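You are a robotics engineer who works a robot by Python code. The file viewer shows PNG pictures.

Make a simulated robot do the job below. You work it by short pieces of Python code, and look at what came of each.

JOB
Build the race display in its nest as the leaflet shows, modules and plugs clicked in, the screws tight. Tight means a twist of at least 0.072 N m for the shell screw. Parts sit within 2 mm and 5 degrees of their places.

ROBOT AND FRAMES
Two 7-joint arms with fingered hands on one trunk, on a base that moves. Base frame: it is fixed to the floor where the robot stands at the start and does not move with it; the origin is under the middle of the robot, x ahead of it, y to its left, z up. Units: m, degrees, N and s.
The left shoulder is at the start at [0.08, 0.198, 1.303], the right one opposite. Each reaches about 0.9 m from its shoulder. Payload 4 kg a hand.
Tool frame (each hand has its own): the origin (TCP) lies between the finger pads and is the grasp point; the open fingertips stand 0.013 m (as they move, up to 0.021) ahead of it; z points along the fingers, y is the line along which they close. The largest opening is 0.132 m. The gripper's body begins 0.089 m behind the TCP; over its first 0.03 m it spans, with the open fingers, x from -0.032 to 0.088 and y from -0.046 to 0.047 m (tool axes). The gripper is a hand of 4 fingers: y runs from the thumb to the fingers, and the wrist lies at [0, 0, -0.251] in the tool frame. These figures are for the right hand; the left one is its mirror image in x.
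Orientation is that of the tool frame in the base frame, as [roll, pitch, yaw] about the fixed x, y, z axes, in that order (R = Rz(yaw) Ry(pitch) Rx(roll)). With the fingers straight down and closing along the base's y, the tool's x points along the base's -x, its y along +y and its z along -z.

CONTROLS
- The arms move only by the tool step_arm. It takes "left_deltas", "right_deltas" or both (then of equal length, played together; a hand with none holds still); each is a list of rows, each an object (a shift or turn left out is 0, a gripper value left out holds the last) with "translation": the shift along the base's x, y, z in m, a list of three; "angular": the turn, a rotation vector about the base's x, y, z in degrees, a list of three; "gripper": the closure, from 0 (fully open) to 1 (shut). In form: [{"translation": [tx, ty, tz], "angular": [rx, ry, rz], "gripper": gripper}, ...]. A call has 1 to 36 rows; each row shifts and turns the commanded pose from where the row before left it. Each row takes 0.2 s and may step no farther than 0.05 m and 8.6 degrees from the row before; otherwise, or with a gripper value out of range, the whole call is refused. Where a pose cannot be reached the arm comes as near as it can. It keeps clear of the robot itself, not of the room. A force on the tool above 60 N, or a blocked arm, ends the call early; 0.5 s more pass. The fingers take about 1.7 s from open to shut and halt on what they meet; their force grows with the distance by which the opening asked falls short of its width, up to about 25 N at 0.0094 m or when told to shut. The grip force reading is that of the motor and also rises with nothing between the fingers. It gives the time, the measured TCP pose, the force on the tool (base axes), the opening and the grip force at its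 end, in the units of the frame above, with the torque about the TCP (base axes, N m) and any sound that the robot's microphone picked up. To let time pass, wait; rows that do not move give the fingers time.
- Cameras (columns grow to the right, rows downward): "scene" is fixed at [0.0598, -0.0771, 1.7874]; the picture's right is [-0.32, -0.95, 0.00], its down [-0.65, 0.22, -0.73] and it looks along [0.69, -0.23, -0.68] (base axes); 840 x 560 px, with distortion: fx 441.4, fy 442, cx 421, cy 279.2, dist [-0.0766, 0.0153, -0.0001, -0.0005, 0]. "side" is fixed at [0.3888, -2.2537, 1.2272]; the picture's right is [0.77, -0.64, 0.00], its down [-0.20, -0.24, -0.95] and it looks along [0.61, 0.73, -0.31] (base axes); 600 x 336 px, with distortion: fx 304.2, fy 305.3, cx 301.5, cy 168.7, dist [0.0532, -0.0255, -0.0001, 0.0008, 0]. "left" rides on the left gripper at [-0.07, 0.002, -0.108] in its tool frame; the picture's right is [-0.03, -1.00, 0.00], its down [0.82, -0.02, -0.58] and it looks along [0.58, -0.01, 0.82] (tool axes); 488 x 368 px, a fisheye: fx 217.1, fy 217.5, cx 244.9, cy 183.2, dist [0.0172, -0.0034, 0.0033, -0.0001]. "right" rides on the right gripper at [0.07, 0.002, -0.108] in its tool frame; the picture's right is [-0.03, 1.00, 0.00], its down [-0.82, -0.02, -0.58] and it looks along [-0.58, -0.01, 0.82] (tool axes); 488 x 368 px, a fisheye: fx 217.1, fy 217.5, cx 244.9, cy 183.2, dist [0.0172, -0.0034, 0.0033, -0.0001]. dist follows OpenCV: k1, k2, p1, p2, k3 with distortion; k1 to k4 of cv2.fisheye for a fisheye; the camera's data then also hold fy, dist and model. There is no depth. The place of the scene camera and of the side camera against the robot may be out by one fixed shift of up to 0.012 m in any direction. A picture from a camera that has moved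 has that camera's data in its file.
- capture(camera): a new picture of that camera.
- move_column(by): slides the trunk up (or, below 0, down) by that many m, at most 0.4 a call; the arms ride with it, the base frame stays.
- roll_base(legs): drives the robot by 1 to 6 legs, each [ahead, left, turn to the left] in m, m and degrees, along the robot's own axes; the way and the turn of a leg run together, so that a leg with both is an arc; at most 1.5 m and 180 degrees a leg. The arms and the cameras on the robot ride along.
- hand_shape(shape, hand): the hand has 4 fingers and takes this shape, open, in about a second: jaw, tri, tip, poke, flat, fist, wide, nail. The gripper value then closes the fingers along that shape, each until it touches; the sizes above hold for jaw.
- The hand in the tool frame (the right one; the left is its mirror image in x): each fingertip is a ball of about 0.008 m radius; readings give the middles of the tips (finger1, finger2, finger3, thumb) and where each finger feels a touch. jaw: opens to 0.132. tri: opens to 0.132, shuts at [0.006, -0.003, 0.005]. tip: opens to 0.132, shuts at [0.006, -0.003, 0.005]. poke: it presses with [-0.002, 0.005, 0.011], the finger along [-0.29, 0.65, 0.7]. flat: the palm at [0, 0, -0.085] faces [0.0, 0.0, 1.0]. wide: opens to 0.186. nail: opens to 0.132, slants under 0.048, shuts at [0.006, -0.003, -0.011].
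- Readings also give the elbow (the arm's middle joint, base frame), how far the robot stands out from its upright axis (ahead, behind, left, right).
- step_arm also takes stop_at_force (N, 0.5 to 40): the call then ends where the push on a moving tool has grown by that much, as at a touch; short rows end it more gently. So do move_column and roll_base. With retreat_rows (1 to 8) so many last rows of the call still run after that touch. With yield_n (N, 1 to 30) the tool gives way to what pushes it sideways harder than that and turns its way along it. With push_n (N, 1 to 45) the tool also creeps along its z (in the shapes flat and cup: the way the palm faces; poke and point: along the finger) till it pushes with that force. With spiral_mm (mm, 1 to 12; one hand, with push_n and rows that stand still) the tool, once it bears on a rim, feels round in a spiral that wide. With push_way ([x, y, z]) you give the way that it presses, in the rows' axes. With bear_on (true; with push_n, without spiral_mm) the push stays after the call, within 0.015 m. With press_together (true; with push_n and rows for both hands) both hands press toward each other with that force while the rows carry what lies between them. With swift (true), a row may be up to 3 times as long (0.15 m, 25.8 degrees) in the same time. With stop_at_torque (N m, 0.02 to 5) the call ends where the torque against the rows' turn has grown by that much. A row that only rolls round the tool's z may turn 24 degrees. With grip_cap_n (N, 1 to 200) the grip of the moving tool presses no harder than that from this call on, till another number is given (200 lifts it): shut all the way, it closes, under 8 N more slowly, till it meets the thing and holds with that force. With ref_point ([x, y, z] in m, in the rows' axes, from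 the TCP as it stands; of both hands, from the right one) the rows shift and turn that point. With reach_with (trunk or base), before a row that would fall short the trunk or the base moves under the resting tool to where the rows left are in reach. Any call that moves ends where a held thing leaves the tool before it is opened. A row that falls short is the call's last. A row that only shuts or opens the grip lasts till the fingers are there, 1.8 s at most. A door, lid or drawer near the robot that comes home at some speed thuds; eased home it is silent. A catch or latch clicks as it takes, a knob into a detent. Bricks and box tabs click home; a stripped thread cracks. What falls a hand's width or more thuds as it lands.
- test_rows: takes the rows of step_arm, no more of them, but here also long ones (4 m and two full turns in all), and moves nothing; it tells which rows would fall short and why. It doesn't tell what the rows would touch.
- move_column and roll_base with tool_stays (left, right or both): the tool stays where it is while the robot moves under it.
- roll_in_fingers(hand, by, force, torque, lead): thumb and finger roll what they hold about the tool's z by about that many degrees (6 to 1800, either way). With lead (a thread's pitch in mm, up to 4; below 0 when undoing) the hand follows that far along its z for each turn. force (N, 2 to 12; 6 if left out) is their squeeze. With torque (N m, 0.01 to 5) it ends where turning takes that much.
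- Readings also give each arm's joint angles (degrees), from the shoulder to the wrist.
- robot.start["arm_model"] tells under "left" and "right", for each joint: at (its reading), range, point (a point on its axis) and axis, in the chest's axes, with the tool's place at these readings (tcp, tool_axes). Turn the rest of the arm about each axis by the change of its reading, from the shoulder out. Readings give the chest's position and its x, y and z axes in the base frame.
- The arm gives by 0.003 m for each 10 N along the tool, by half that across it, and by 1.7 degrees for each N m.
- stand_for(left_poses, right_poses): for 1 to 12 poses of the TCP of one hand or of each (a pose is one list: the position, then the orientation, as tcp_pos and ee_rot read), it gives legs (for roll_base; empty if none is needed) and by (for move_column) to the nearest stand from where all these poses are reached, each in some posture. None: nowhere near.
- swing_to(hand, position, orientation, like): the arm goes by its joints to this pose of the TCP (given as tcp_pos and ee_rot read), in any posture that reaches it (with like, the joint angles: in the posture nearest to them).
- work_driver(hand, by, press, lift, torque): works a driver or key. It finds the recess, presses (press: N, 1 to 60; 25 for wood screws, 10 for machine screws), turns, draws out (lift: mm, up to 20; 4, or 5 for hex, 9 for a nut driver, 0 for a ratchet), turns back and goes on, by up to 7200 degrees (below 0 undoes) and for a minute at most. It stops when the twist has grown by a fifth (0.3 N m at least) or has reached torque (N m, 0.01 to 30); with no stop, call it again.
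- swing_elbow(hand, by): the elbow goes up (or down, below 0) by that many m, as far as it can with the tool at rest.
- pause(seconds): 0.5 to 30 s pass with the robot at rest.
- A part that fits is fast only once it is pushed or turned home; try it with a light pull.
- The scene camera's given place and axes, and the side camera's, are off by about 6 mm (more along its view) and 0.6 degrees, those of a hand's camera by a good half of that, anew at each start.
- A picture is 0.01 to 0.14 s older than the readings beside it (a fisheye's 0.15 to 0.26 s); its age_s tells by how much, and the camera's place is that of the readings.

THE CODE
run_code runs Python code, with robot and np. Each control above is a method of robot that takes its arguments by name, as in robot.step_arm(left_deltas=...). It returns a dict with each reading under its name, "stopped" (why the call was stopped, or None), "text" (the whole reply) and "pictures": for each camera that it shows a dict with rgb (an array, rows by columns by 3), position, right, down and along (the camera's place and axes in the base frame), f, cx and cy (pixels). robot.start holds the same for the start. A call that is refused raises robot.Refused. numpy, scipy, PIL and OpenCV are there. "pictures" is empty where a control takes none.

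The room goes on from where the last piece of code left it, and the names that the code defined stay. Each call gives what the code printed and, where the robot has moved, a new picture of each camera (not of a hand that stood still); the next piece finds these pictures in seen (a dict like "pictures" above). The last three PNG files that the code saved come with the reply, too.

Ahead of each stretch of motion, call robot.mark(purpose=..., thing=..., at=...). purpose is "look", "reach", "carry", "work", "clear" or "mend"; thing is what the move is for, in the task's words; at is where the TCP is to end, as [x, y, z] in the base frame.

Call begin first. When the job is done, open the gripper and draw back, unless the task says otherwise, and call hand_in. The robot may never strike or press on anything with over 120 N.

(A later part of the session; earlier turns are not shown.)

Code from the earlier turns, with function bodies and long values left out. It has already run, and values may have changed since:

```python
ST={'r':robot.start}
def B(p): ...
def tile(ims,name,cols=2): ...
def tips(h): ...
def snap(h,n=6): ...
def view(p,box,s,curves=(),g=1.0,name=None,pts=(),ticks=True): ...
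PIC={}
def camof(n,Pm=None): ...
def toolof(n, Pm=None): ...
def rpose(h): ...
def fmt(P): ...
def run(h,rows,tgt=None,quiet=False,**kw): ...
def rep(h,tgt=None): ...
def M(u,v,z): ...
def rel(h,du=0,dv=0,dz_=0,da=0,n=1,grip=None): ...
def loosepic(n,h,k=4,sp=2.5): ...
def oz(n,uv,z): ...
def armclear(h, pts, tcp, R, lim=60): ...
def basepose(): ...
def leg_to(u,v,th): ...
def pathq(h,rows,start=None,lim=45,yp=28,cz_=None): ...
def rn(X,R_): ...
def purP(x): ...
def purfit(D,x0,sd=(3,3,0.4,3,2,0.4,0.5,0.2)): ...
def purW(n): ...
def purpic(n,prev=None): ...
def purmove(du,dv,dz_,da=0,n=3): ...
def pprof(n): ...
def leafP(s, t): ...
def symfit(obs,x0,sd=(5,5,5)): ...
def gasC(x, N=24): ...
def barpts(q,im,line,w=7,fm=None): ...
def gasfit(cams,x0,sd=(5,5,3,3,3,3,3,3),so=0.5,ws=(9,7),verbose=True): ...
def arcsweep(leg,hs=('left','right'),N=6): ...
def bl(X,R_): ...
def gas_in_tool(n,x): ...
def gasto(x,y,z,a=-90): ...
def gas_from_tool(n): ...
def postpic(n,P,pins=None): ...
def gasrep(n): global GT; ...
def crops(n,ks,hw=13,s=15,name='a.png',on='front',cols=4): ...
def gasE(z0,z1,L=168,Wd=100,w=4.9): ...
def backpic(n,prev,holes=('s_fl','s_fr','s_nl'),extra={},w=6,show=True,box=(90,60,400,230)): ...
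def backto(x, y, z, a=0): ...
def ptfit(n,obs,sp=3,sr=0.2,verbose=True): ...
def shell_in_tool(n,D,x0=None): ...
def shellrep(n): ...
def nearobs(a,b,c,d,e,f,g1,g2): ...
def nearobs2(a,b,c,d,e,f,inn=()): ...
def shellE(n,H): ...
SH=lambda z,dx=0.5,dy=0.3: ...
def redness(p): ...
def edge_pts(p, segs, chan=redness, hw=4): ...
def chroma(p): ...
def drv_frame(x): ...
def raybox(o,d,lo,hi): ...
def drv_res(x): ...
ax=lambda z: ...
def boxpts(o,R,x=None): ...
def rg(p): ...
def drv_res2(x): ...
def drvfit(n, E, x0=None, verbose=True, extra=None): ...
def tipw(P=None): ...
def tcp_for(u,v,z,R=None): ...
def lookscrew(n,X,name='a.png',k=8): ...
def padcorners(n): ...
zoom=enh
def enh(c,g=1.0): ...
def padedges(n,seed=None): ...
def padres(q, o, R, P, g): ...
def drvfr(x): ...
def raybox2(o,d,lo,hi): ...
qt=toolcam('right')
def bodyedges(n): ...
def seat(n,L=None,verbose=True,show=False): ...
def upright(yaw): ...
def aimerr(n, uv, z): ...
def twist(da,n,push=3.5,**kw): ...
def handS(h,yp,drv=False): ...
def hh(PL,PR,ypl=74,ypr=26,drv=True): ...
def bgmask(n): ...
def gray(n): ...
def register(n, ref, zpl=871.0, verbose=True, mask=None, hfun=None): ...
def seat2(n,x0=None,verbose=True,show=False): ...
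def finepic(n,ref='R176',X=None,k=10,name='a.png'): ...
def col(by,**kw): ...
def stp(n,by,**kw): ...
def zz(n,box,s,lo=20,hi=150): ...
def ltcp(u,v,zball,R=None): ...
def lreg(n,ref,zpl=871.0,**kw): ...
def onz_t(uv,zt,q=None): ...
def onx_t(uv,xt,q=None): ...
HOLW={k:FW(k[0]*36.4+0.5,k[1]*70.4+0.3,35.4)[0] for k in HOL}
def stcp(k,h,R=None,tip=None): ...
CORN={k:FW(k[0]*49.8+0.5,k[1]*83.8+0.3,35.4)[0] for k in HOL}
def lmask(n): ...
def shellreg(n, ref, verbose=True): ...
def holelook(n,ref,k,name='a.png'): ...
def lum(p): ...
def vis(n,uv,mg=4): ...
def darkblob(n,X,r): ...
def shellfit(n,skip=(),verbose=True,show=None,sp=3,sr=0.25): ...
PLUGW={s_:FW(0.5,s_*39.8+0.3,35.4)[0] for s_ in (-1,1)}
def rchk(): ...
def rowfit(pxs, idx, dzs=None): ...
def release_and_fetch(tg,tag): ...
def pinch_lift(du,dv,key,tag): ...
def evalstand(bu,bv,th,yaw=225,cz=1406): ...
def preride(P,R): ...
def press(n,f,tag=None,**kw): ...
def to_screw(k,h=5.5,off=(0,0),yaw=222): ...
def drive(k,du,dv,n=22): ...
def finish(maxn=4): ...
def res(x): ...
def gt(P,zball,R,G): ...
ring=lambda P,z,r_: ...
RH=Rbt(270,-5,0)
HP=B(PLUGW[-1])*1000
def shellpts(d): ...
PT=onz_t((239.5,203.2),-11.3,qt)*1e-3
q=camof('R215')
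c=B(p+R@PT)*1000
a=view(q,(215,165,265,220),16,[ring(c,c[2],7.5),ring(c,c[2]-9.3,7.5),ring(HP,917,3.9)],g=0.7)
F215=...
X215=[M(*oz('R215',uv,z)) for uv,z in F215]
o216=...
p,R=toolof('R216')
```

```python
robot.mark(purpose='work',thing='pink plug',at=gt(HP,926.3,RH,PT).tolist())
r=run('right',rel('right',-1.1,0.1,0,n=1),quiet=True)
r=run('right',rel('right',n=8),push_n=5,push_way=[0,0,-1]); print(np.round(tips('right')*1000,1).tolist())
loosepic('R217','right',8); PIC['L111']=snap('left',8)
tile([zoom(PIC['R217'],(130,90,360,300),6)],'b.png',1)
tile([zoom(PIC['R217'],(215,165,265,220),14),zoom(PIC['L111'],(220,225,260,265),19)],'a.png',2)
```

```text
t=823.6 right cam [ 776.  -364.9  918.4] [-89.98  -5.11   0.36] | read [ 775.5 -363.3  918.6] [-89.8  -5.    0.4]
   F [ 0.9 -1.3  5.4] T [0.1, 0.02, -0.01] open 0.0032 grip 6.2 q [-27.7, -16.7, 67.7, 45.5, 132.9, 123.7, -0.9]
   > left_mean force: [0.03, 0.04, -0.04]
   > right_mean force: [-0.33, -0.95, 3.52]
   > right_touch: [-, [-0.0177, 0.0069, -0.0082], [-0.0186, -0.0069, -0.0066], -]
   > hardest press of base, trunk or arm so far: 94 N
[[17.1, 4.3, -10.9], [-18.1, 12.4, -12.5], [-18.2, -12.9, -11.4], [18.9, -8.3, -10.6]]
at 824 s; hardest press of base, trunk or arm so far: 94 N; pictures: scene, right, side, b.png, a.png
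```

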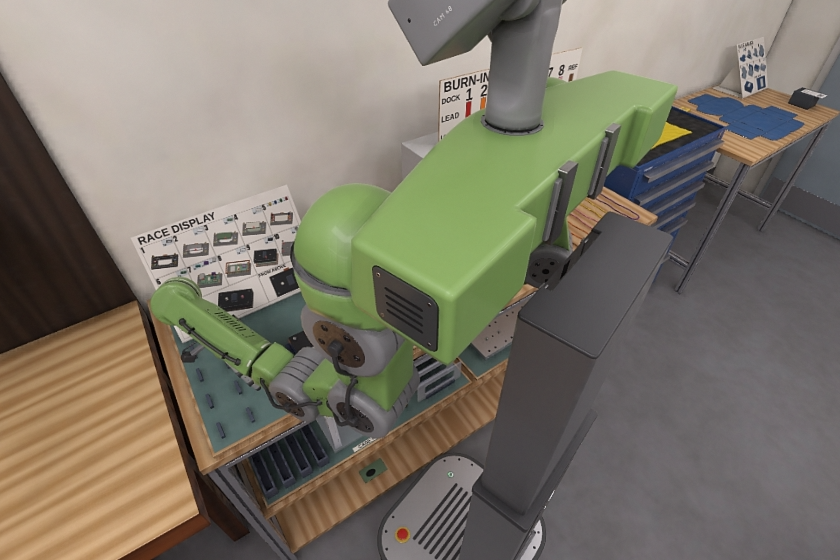

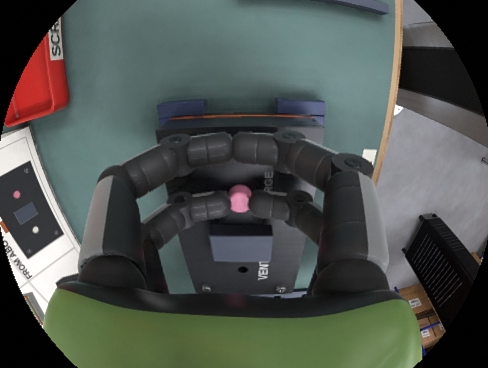

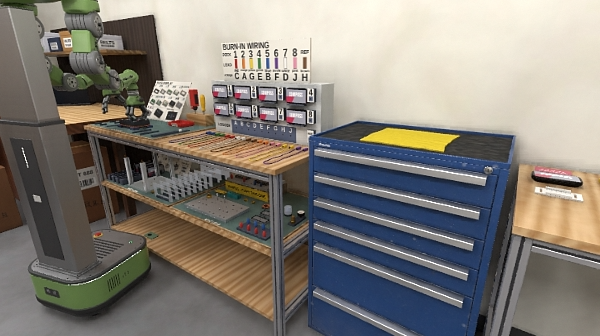

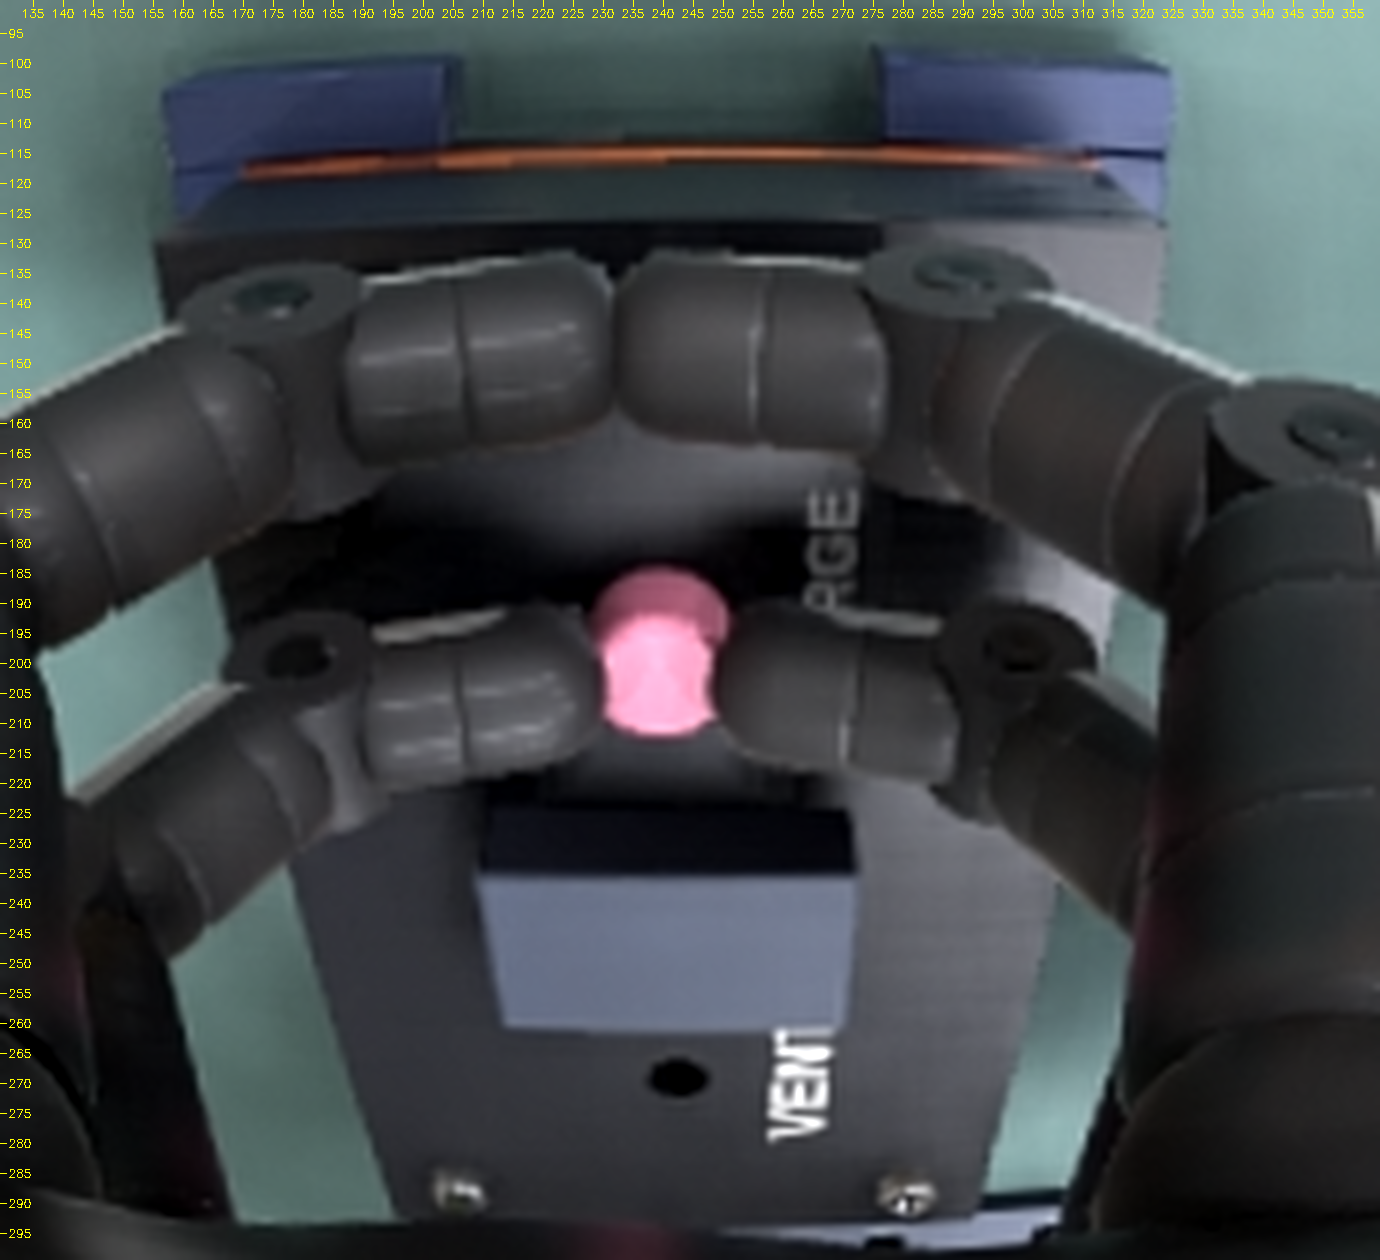

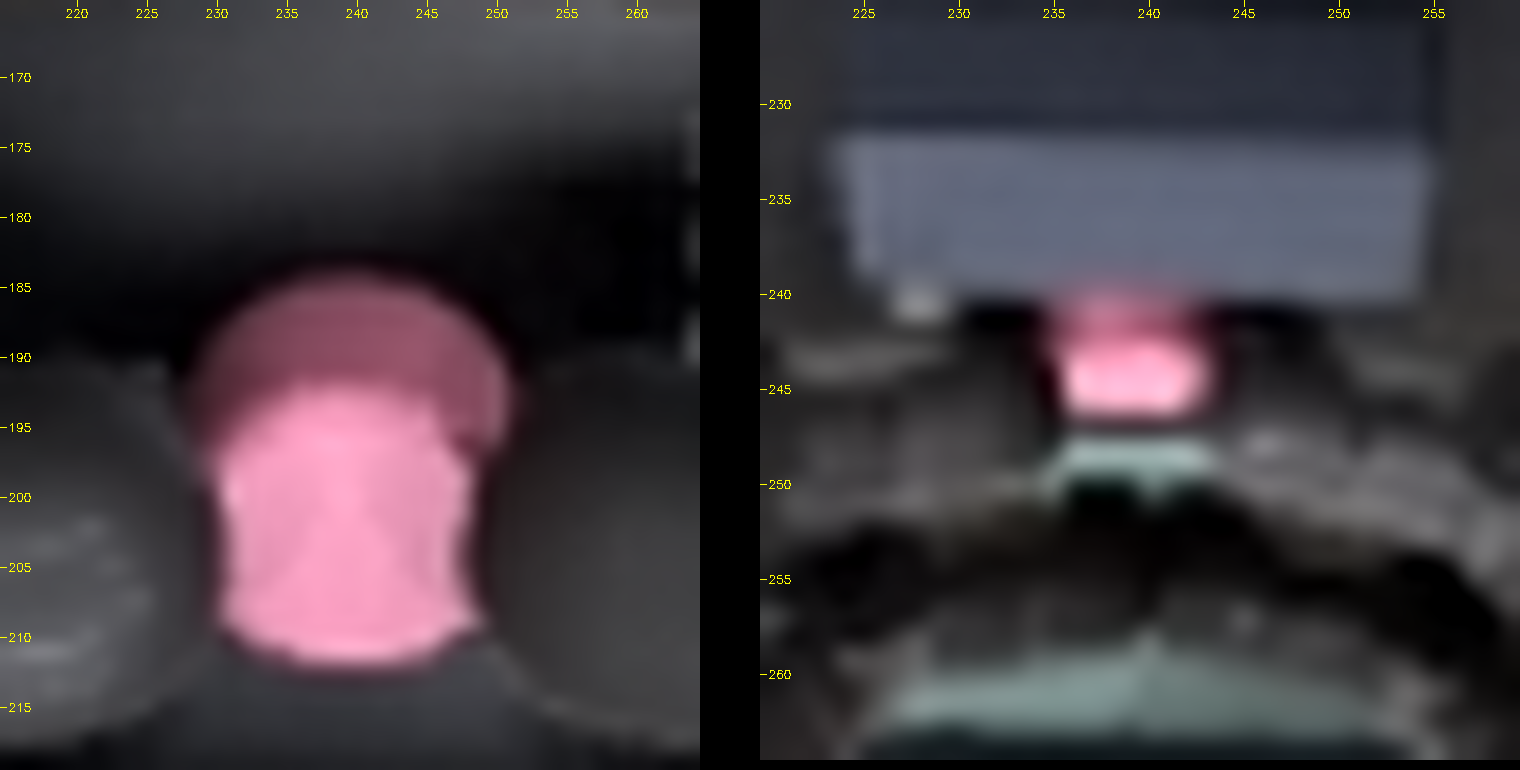

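```python
o217=[(242.5,269.2),(206.2,288.2),(280.7,288.5),(155,129.7),(324,127.2),(194.7,292.7),(291.7,292.3),(208.8,235.5),(272.5,235.3),(213.4,260.6),(270.3,260.6)]
ptfit('R217',list(zip(X215,o217)),sr=0.25)
p,R=toolof('R217'); PT2=onz_t((239.3,202.7),-11.3,qt)*1e-3; print('plug top',B(p+R@PT2)*1000,'hole',HP, oz('R215',(241.4,179.9),917))
print(ST['r']['text'][-600:])
```

```text
R217 [ 1.47  0.64  0.94 -0.06  0.16  0.08] res [-0.1 -0.3 -0.5  0.6  0.3  0.4 -0.2 -0.1  0.2  1.4  1.1 -0.3  0.9  0.1  0.1 -0.2 -0.7 -0.3 -0.1  0.1 -0.1 -0.2]
plug top [ 776.8971 -345.6414  928.9767] hole [ 776.7013 -345.2287  916.9574] [ 776.5 -346.1  917. ]
0189, -0.0083, -0.0106]]
right_touch: [-, [-0.0177, 0.0069, -0.0082], [-0.0186, -0.0069, -0.0066], -]
right_joint angles: [-27.7, -16.7, 67.7, 45.5, 132.9, 123.7, -0.9]
right_elbow: [0.6798, -0.3806, 1.1728]
right joints allow a turn about the tool's z of: [190.0, -180.0]
trunk travel left (down, up): [-0.818, 0.022]
robot x, y, heading: [0.452, -0.3401, 31.4]
stands out: [0.593, 0.275, 0.34, 0.296]
chest position: [0.4559, -0.3397, 1.4095]
chest axes: [[0.8559, 0.5172, -0.0017], [-0.5172, 0.8559, -0.0004], [0.0012, 0.0012, 1.0]]
hardest press of base, trunk or arm so far: 94 N
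stops so far: 5
at 824 s; hardest press of base, trunk or arm so far: 94 N; pictures: none, as the robot has not moved
```

```python
r=run('right',rel('right',n=7,grip=1),push_n=9,push_way=[0,0,-1],grip_cap_n=9); print(np.round(tips('right')*1000,1).tolist())
loosepic('R218','right',8); PIC['L112']=snap('left',8)
tile([zoom(PIC['R218'],(130,90,360,300),6)],'b.png',1)
tile([zoom(PIC['R218'],(215,165,265,220),14),zoom(PIC['L112'],(220,225,260,265),19)],'a.png',2)
```

```text
t=825.4 right cam [ 775.3 -364.4  918.6] [-89.96  -4.83   0.4 ] | read [ 777.4 -363.7  916.5] [-90.   -4.8   0.3]
   F [-0.5 -1.5  9. ] T [0.17, 0.05, 0.02] open 0.0033 grip 8.9 q [-27.6, -16.7, 67.4, 45.7, 133.2, 123.4, -0.7]
   > left_mean force: [0.09, 0.1, -0.18]
   > right_mean force: [0.04, -1.66, 8.11]
   > right_touch: [-, [-0.0188, 0.007, -0.0072], [-0.0199, -0.0071, -0.0068], -]
   > hardest press of base, trunk or arm so far: 94 N
[[17.1, 4.3, -10.9], [-18.1, 12.4, -12.5], [-18.4, -13.1, -12.3], [18.6, -8.0, -11.5]]
at 825 s; hardest press of base, trunk or arm so far: 94 N; pictures: scene, side, b.png, a.png
```

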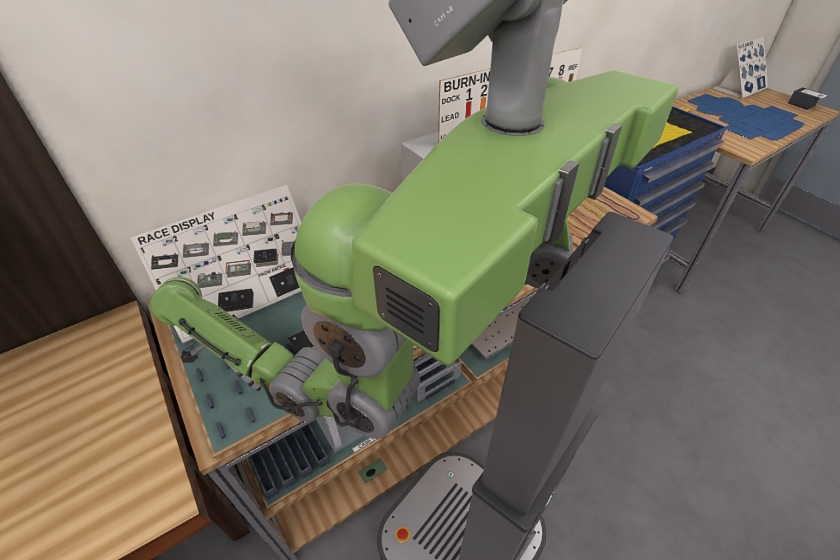

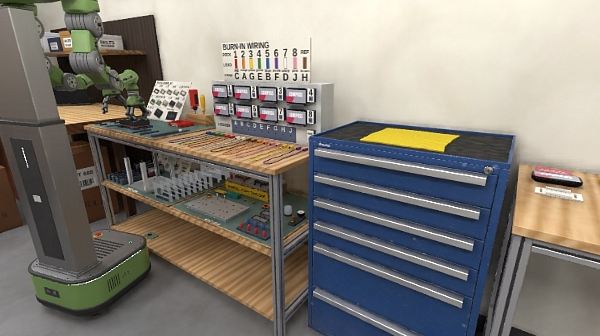

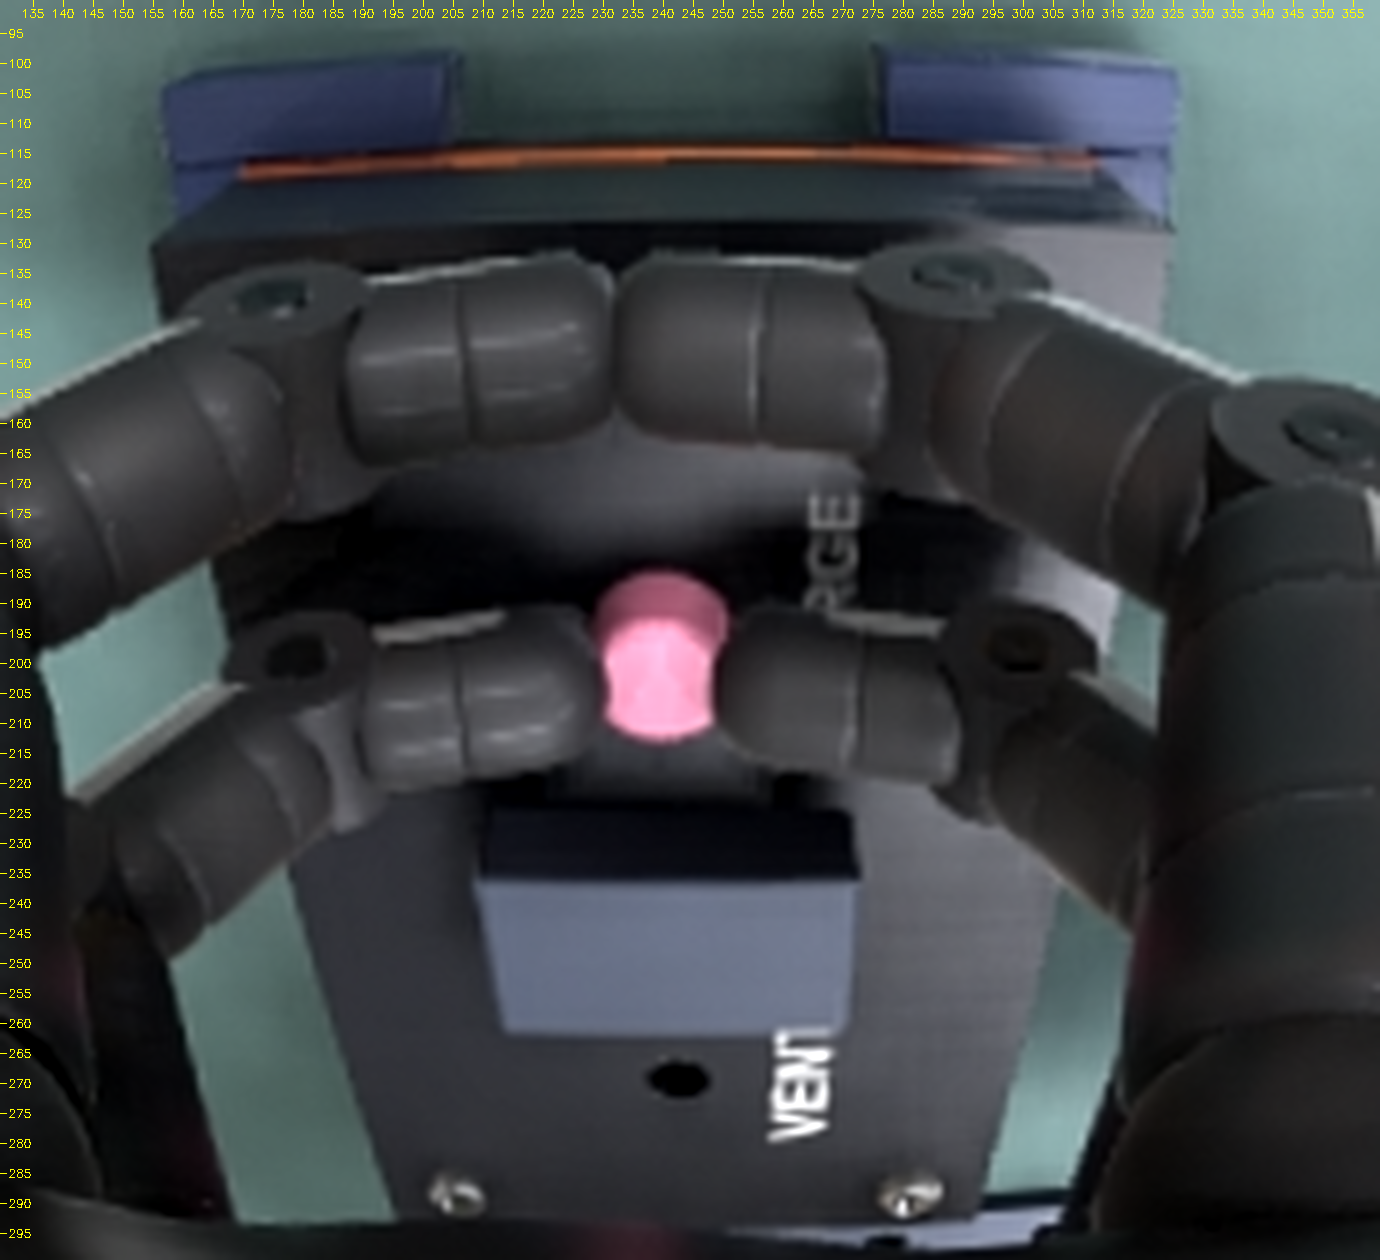

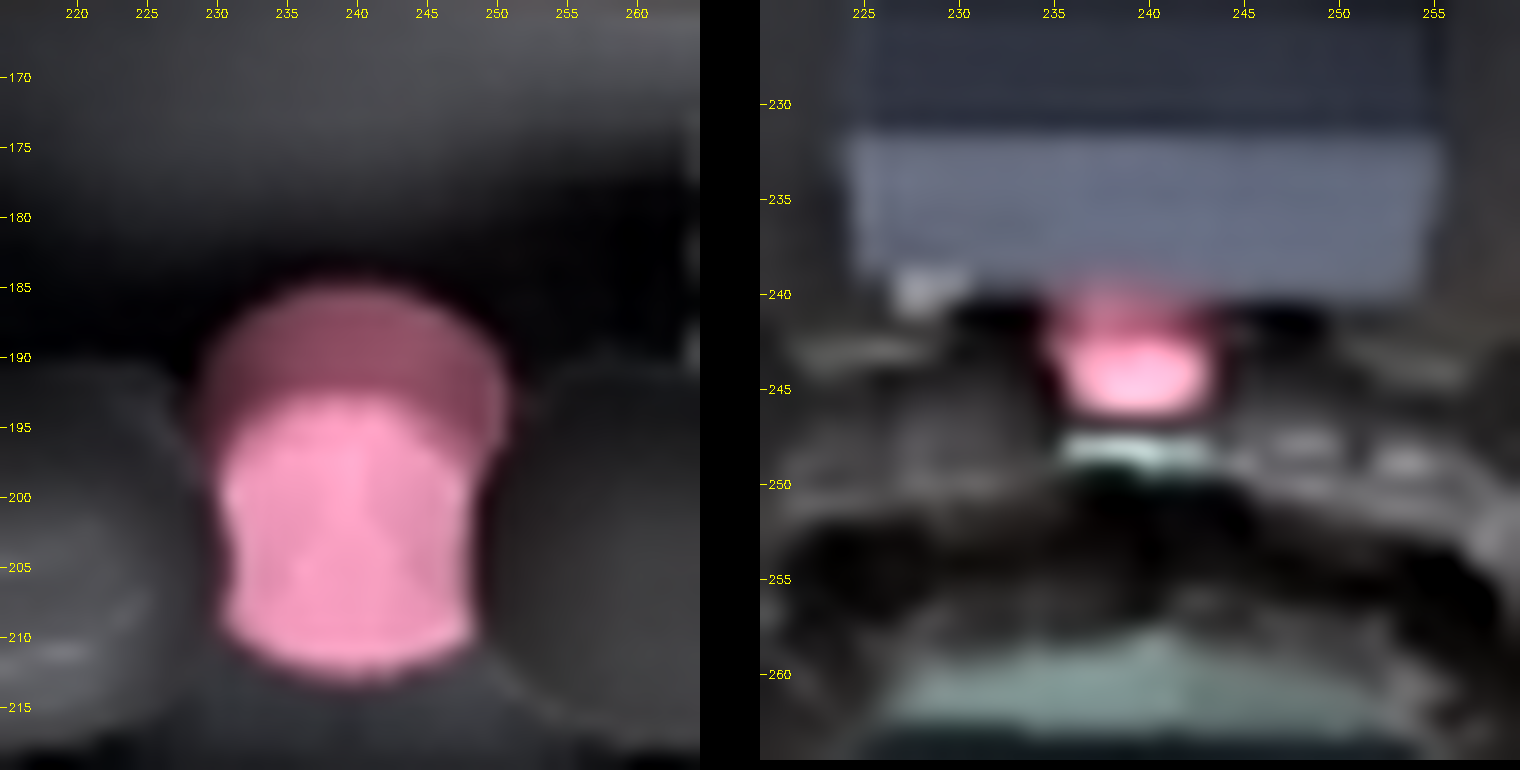

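```python
tile([zoom(PIC['L108'],(228,234,252,260),28,10,130),zoom(PIC['L109'],(228,234,252,260),28,10,130)],'a.png',2)
d=PIC['L109']['f32'][236:250,234:245]; print(np.round(d[...,0]).astype(int)); print(np.round(d[...,1]).astype(int))
tile([zoom(PIC['R210'],(255,225,320,295),16)],'b.png',1)
```

```text
[[ 83  82  82  82  82  83  83  83  84  84  84]
 [ 83  82  83  81  80  80  81  81  82  82  83]
 [ 81  81  81  80  79  80  80  80  81  81  81]
 [ 78  77  78  77  77  77  80  83  84  83  83]
 [ 68  67  67  66  65  66  67  73  76  75  73]
 [ 51  50  49  46  44  44  43  43  46  47  47]
 [ 55  56  54  51  51  50  50  48  49  51  53]
 [ 59  59  57  57  53  50  53  54  53  56  57]
 [ 62  64  70  86  68  40  42  60  60  58  60]
 [ 66  76  96 115 106  84  80  85  76  69  67]
 [ 79 113 132 142 143 140 129 114  95  83  74]
 [100 157 164 161 157 150 138 124 105  90  79]
 [117 162 165 162 156 148 136 124 106  94  84]
 [ 63 152 171 174 170 163 152 139 111  85  65]]
[[ 87  87  87  87  87  87  87  87  88  88  87]
 [ 87  86  87  86  84  85  86  85  86  86  86]
 [ 84  84  84  83  84  84  84  84  85  84  84]
 [ 80  79  80  80  80  80  82  86  87  86  86]
 [ 69  68  68  67  66  67  68  74  76  76  74]
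 [ 50  49  48  45  43  43  42  42  45  46  46]
 [ 54  54  52  48  47  47  47  45  46  49  51]
 [ 58  56  51  48  44  41  45  47  48  52  54]
 [ 58  55  54  65  46  19  23  45  48  51  56]
 [ 58  57  66  78  67  47  46  57  54  55  60]
 [ 62  80  86  89  89  88  82  73  63  62  64]
 [ 77 113 106  98  95  90  83  76  67  65  67]
 [ 91 112 100  94  90  84  78  72  64  66  71]
 [ 35 101 104 104 101  96  89  83  66  56  51]]
at 825 s; hardest press of base, trunk or arm so far: 94 N; pictures: a.png, b.png
```

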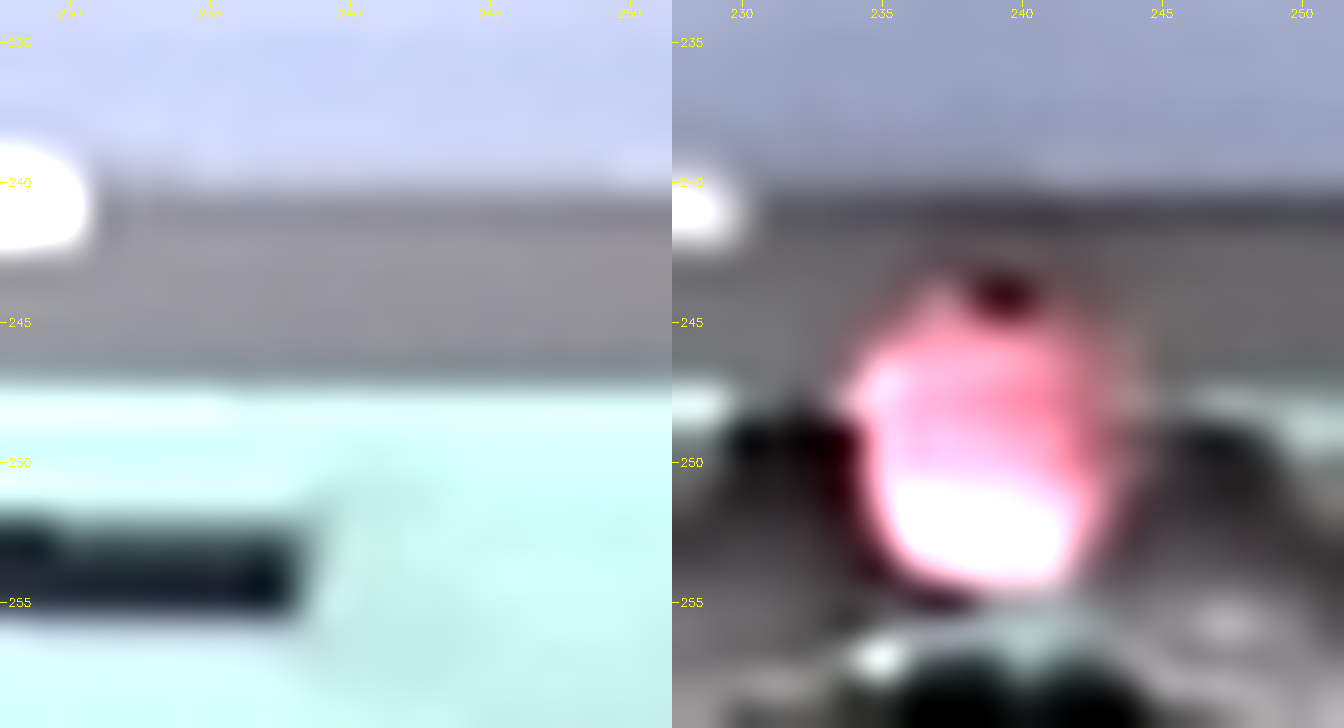

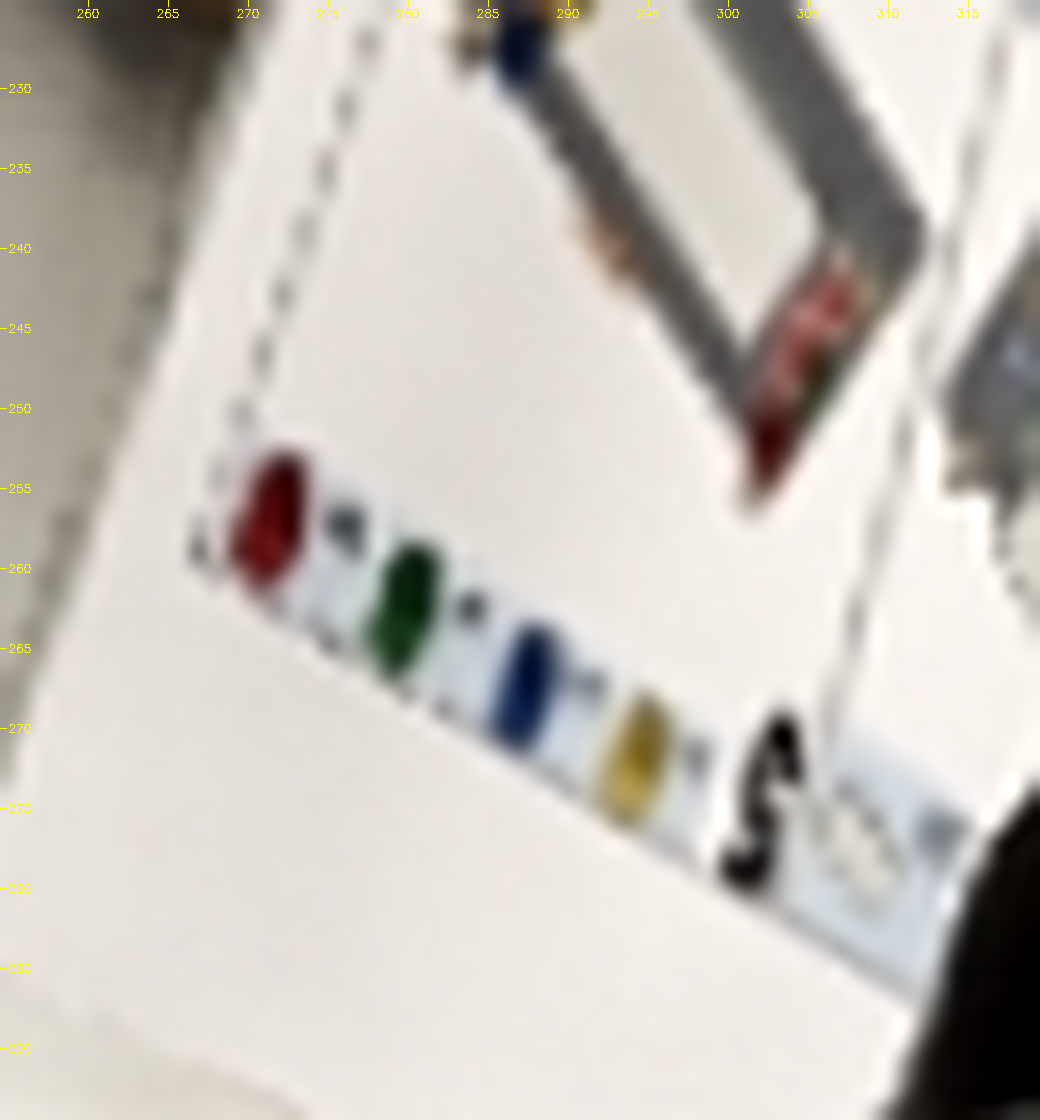

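```python
r=run('right',rel('right',0,-0.3,0,n=1,grip=1)+rel('right',n=6,grip=1),push_n=16,push_way=[0,0,-1],grip_cap_n=14); print(np.round(tips('right')*1000,1).tolist())
loosepic('R219','right',8); PIC['L113']=snap('left',8)
tile([zoom(PIC['R219'],(130,90,360,300),6)],'b.png',1)
tile([zoom(PIC['R219'],(215,165,265,220),14),zoom(PIC['L113'],(220,225,260,265),19)],'a.png',2)
```

```text
t=827.0 right cam [ 777.1 -363.4  915.7] [-90.    -4.45   0.46] | read [ 776.9 -364.1  915.6] [-90.   -4.4   0.4]
   F [-1.6 -4.8 15.2] T [0.31, 0.12, -0.01] open 0.0036 grip 13.8 q [-27.5, -16.4, 66.7, 45.9, 133.9, 122.6, -0.3]
   > left_mean force: [-0.17, 0.19, 0.24]
   > right_mean force: [-0.33, -4.42, 14.3]
   > right_touch: [-, [-0.0186, 0.0082, -0.0075], [-0.0204, -0.0071, -0.0071], -]
   > heard: snap
   > hardest press of base, trunk or arm so far: 94 N
[[17.1, 4.3, -10.9], [-18.0, 12.6, -13.4], [-17.0, -11.7, -12.7], [19.3, -7.1, -11.9]]
at 827 s; hardest press of base, trunk or arm so far: 94 N; pictures: scene, side, b.png, a.png
```

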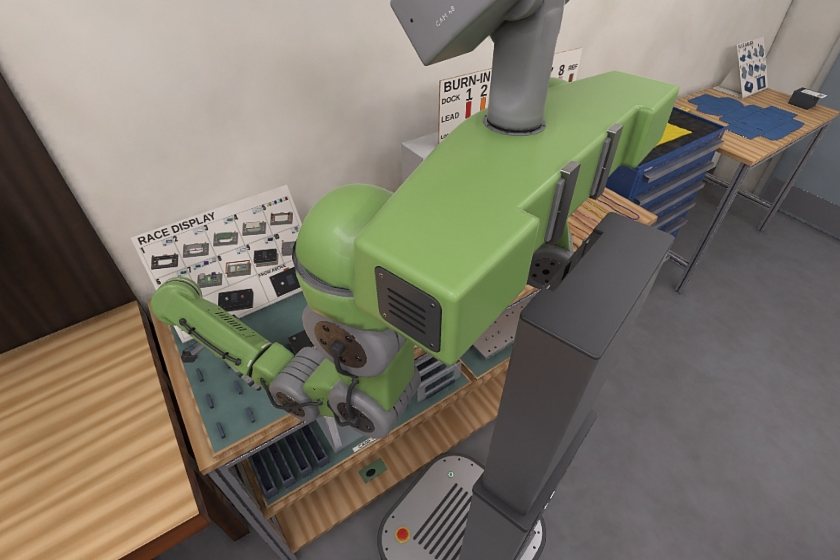

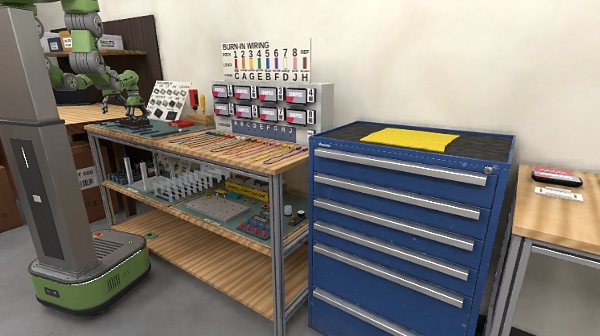

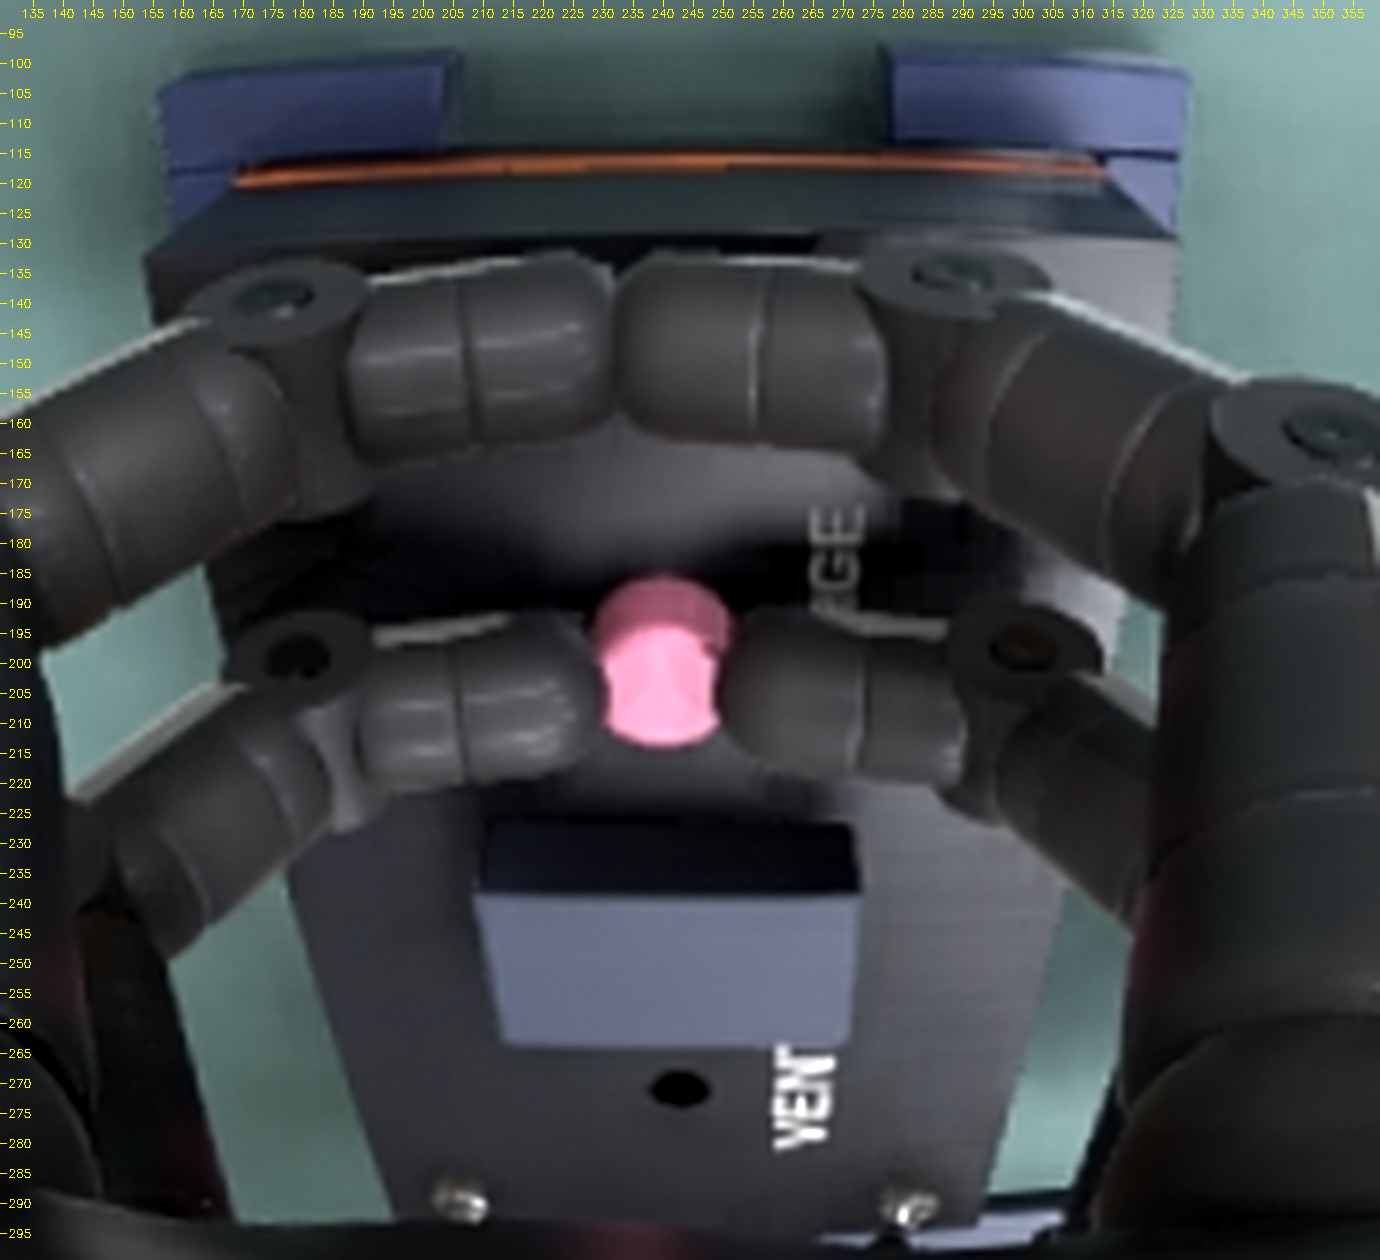

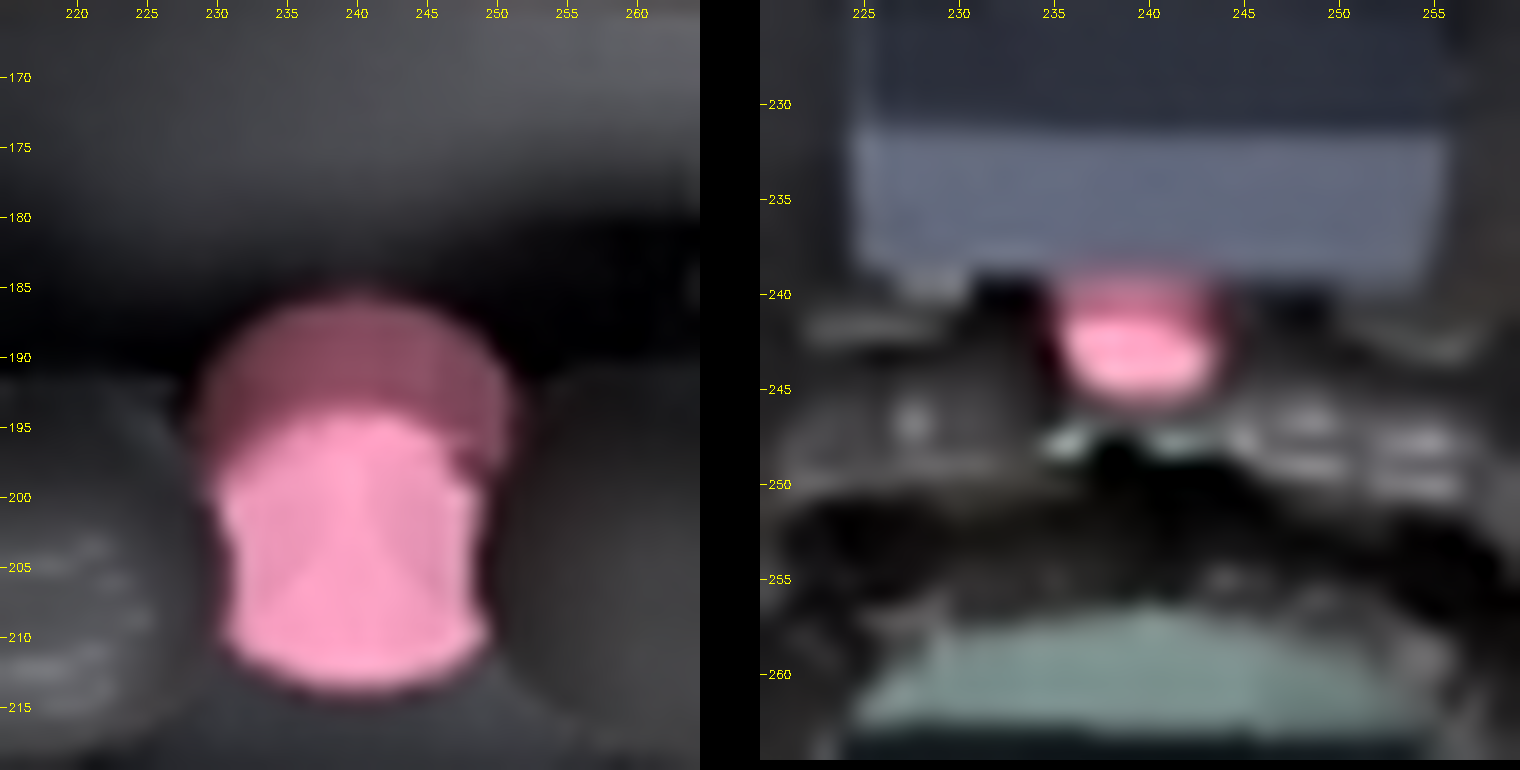

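```python
def meanF(): return np.round(B(np.array(ST['r']['right_mean force'])),1)
def lightpull(first=4.0,dv=-1.0):
    r=run('right',rel('right',0,dv,first,n=2,grip=1)+rel('right',n=3),grip_cap_n=6,quiet=True); print(meanF(),fmt(rpose('right')))
    for i in range(4):
        f=meanF()[2]
        if f<-1.0: break
        r=run('right',rel('right',0,0,float(np.clip((f+1.6)*0.35,0.5,2)),n=1)+rel('right',n=3),quiet=True); print(meanF(),fmt(rpose('right')),[l for l in r['text'].split('\n') if 'heard' in l])
lightpull()
loosepic('R220','right',8); PIC['L114']=snap('left',8)
tile([zoom(PIC['L113'],(220,225,260,265),19),zoom(PIC['L114'],(220,225,260,265),19)],'a.png',2)
```

```text
[ 1.1 -0.6  9.9] [ 776.5 -363.8  915.5] [-90.   -4.4   0.3]
[-0.3 -0.   6.1] [ 776.6 -363.9  916. ] [-89.9  -4.7   0.3] []
[-0.3  0.4  3.2] [ 777.2 -363.8  915.5] [-89.9  -5.   -0. ] []
[1.7 0.9 1. ] [ 775.7 -364.3  917.2] [-90.   -5.1  -0. ] []
[2.2 1.7 1.6] [ 775.6 -364.3  917.1] [-90.   -5.1  -0.1] []
at 832 s; hardest press of base, trunk or arm so far: 94 N; pictures: scene, side, a.png
```

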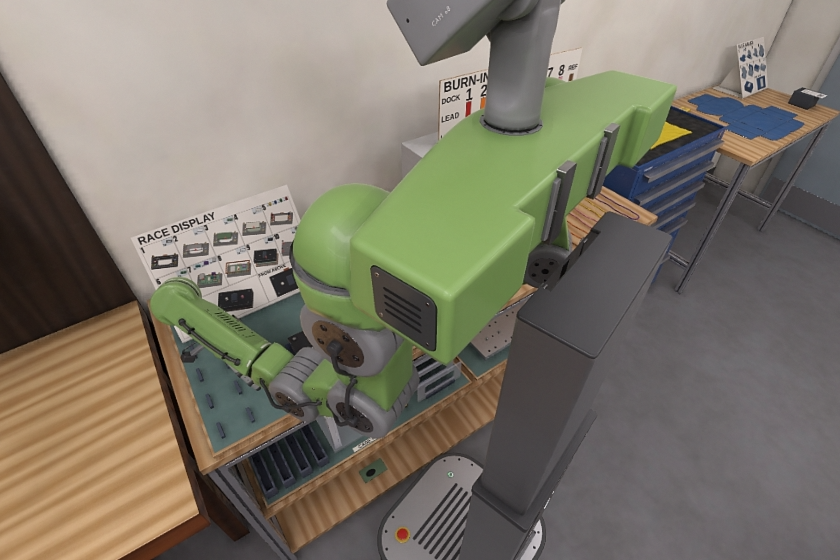

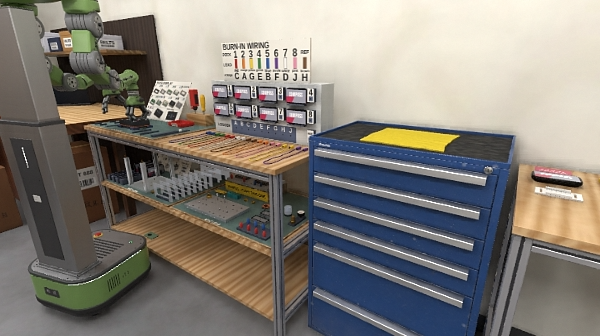

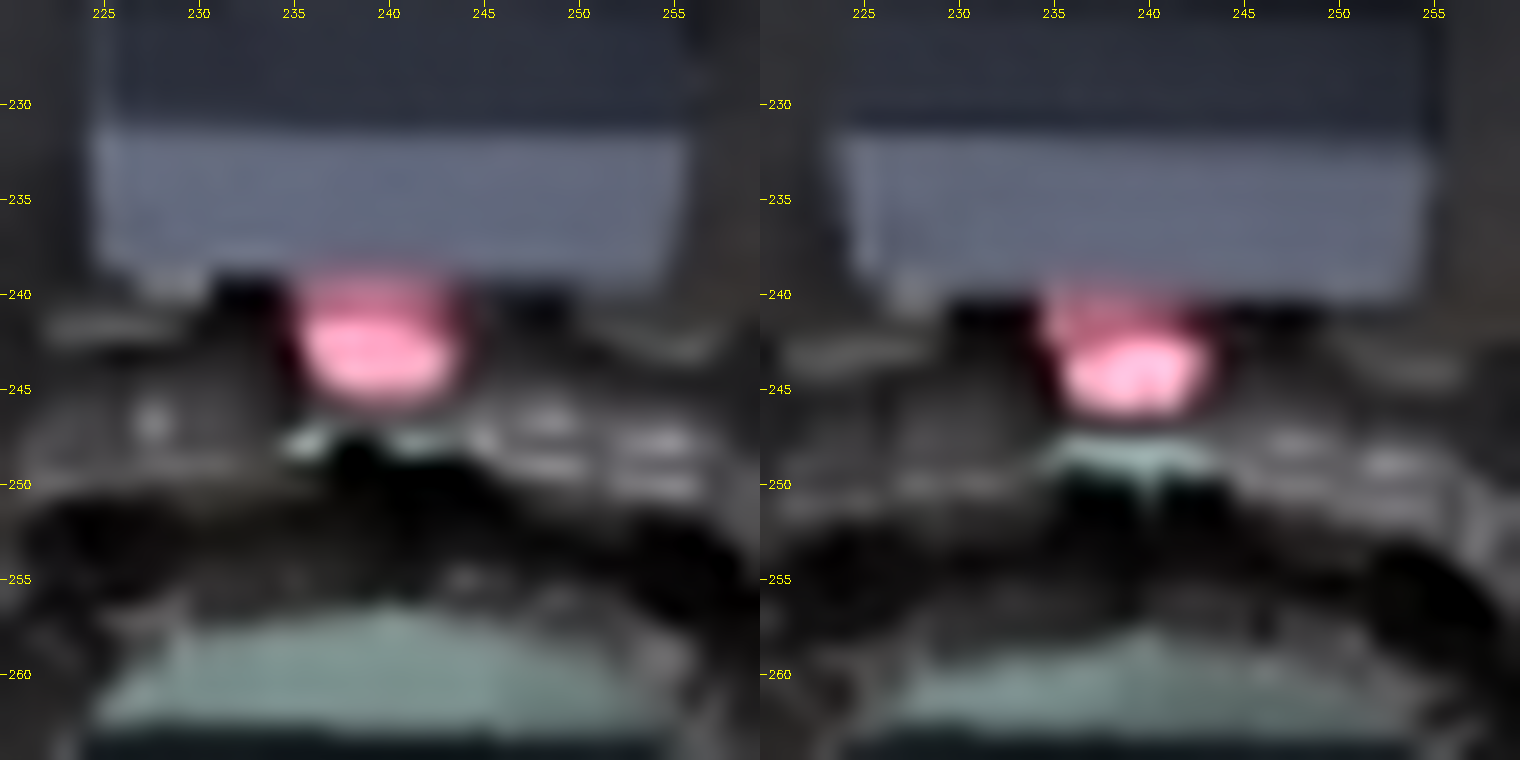

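```python
r=run('right',rel('right',0.8,0.6,2.0,n=1)+rel('right',n=3),quiet=True); print(meanF(),fmt(rpose('right')),[l for l in r['text'].split('\n') if 'heard' in l])
if meanF()[2]>-0.9:
    r=run('right',rel('right',0,0,1.0,n=1)+rel('right',n=3),quiet=True); print(meanF(),fmt(rpose('right')),[l for l in r['text'].split('\n') if 'heard' in l])
rep('right')
loosepic('R221','right',8); PIC['L115']=snap('left',8)
tile([zoom(PIC['L114'],(220,225,260,265),19),zoom(PIC['L115'],(220,225,260,265),19)],'a.png',2)
tile([zoom(PIC['R220'],(200,170,285,280),9),zoom(PIC['R221'],(200,170,285,280),9)],'b.png',2)
```

```text
[-0.4  0.3 -1.6] [ 775.5 -366.   919.1] [-89.9  -5.2  -0.1] []
t=833.1 right cam [ 777.  -365.7  919.7] [-90.01  -5.23  -0.09] | read [ 775.5 -366.   919.1] [-89.9  -5.2  -0.1]
   F [ 0.   0.1 -1. ] T [-0.02, -0.03, 0.02] open 0.0026 grip 5.9 q [-27.6, -16.6, 67.9, 45.3, 132.6, 124.6, -1.5]
   > left_mean force: [0.4, -0.03, -0.01]
   > right_mean force: [-0.44, 0.22, -1.61]
   > right_touch: [-, [-0.019, 0.0067, -0.0044], [-0.0199, -0.007, -0.0052], -]
   > hardest press of base, trunk or arm so far: 94 N
at 834 s; hardest press of base, trunk or arm so far: 94 N; pictures: scene, side, a.png, b.png
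```

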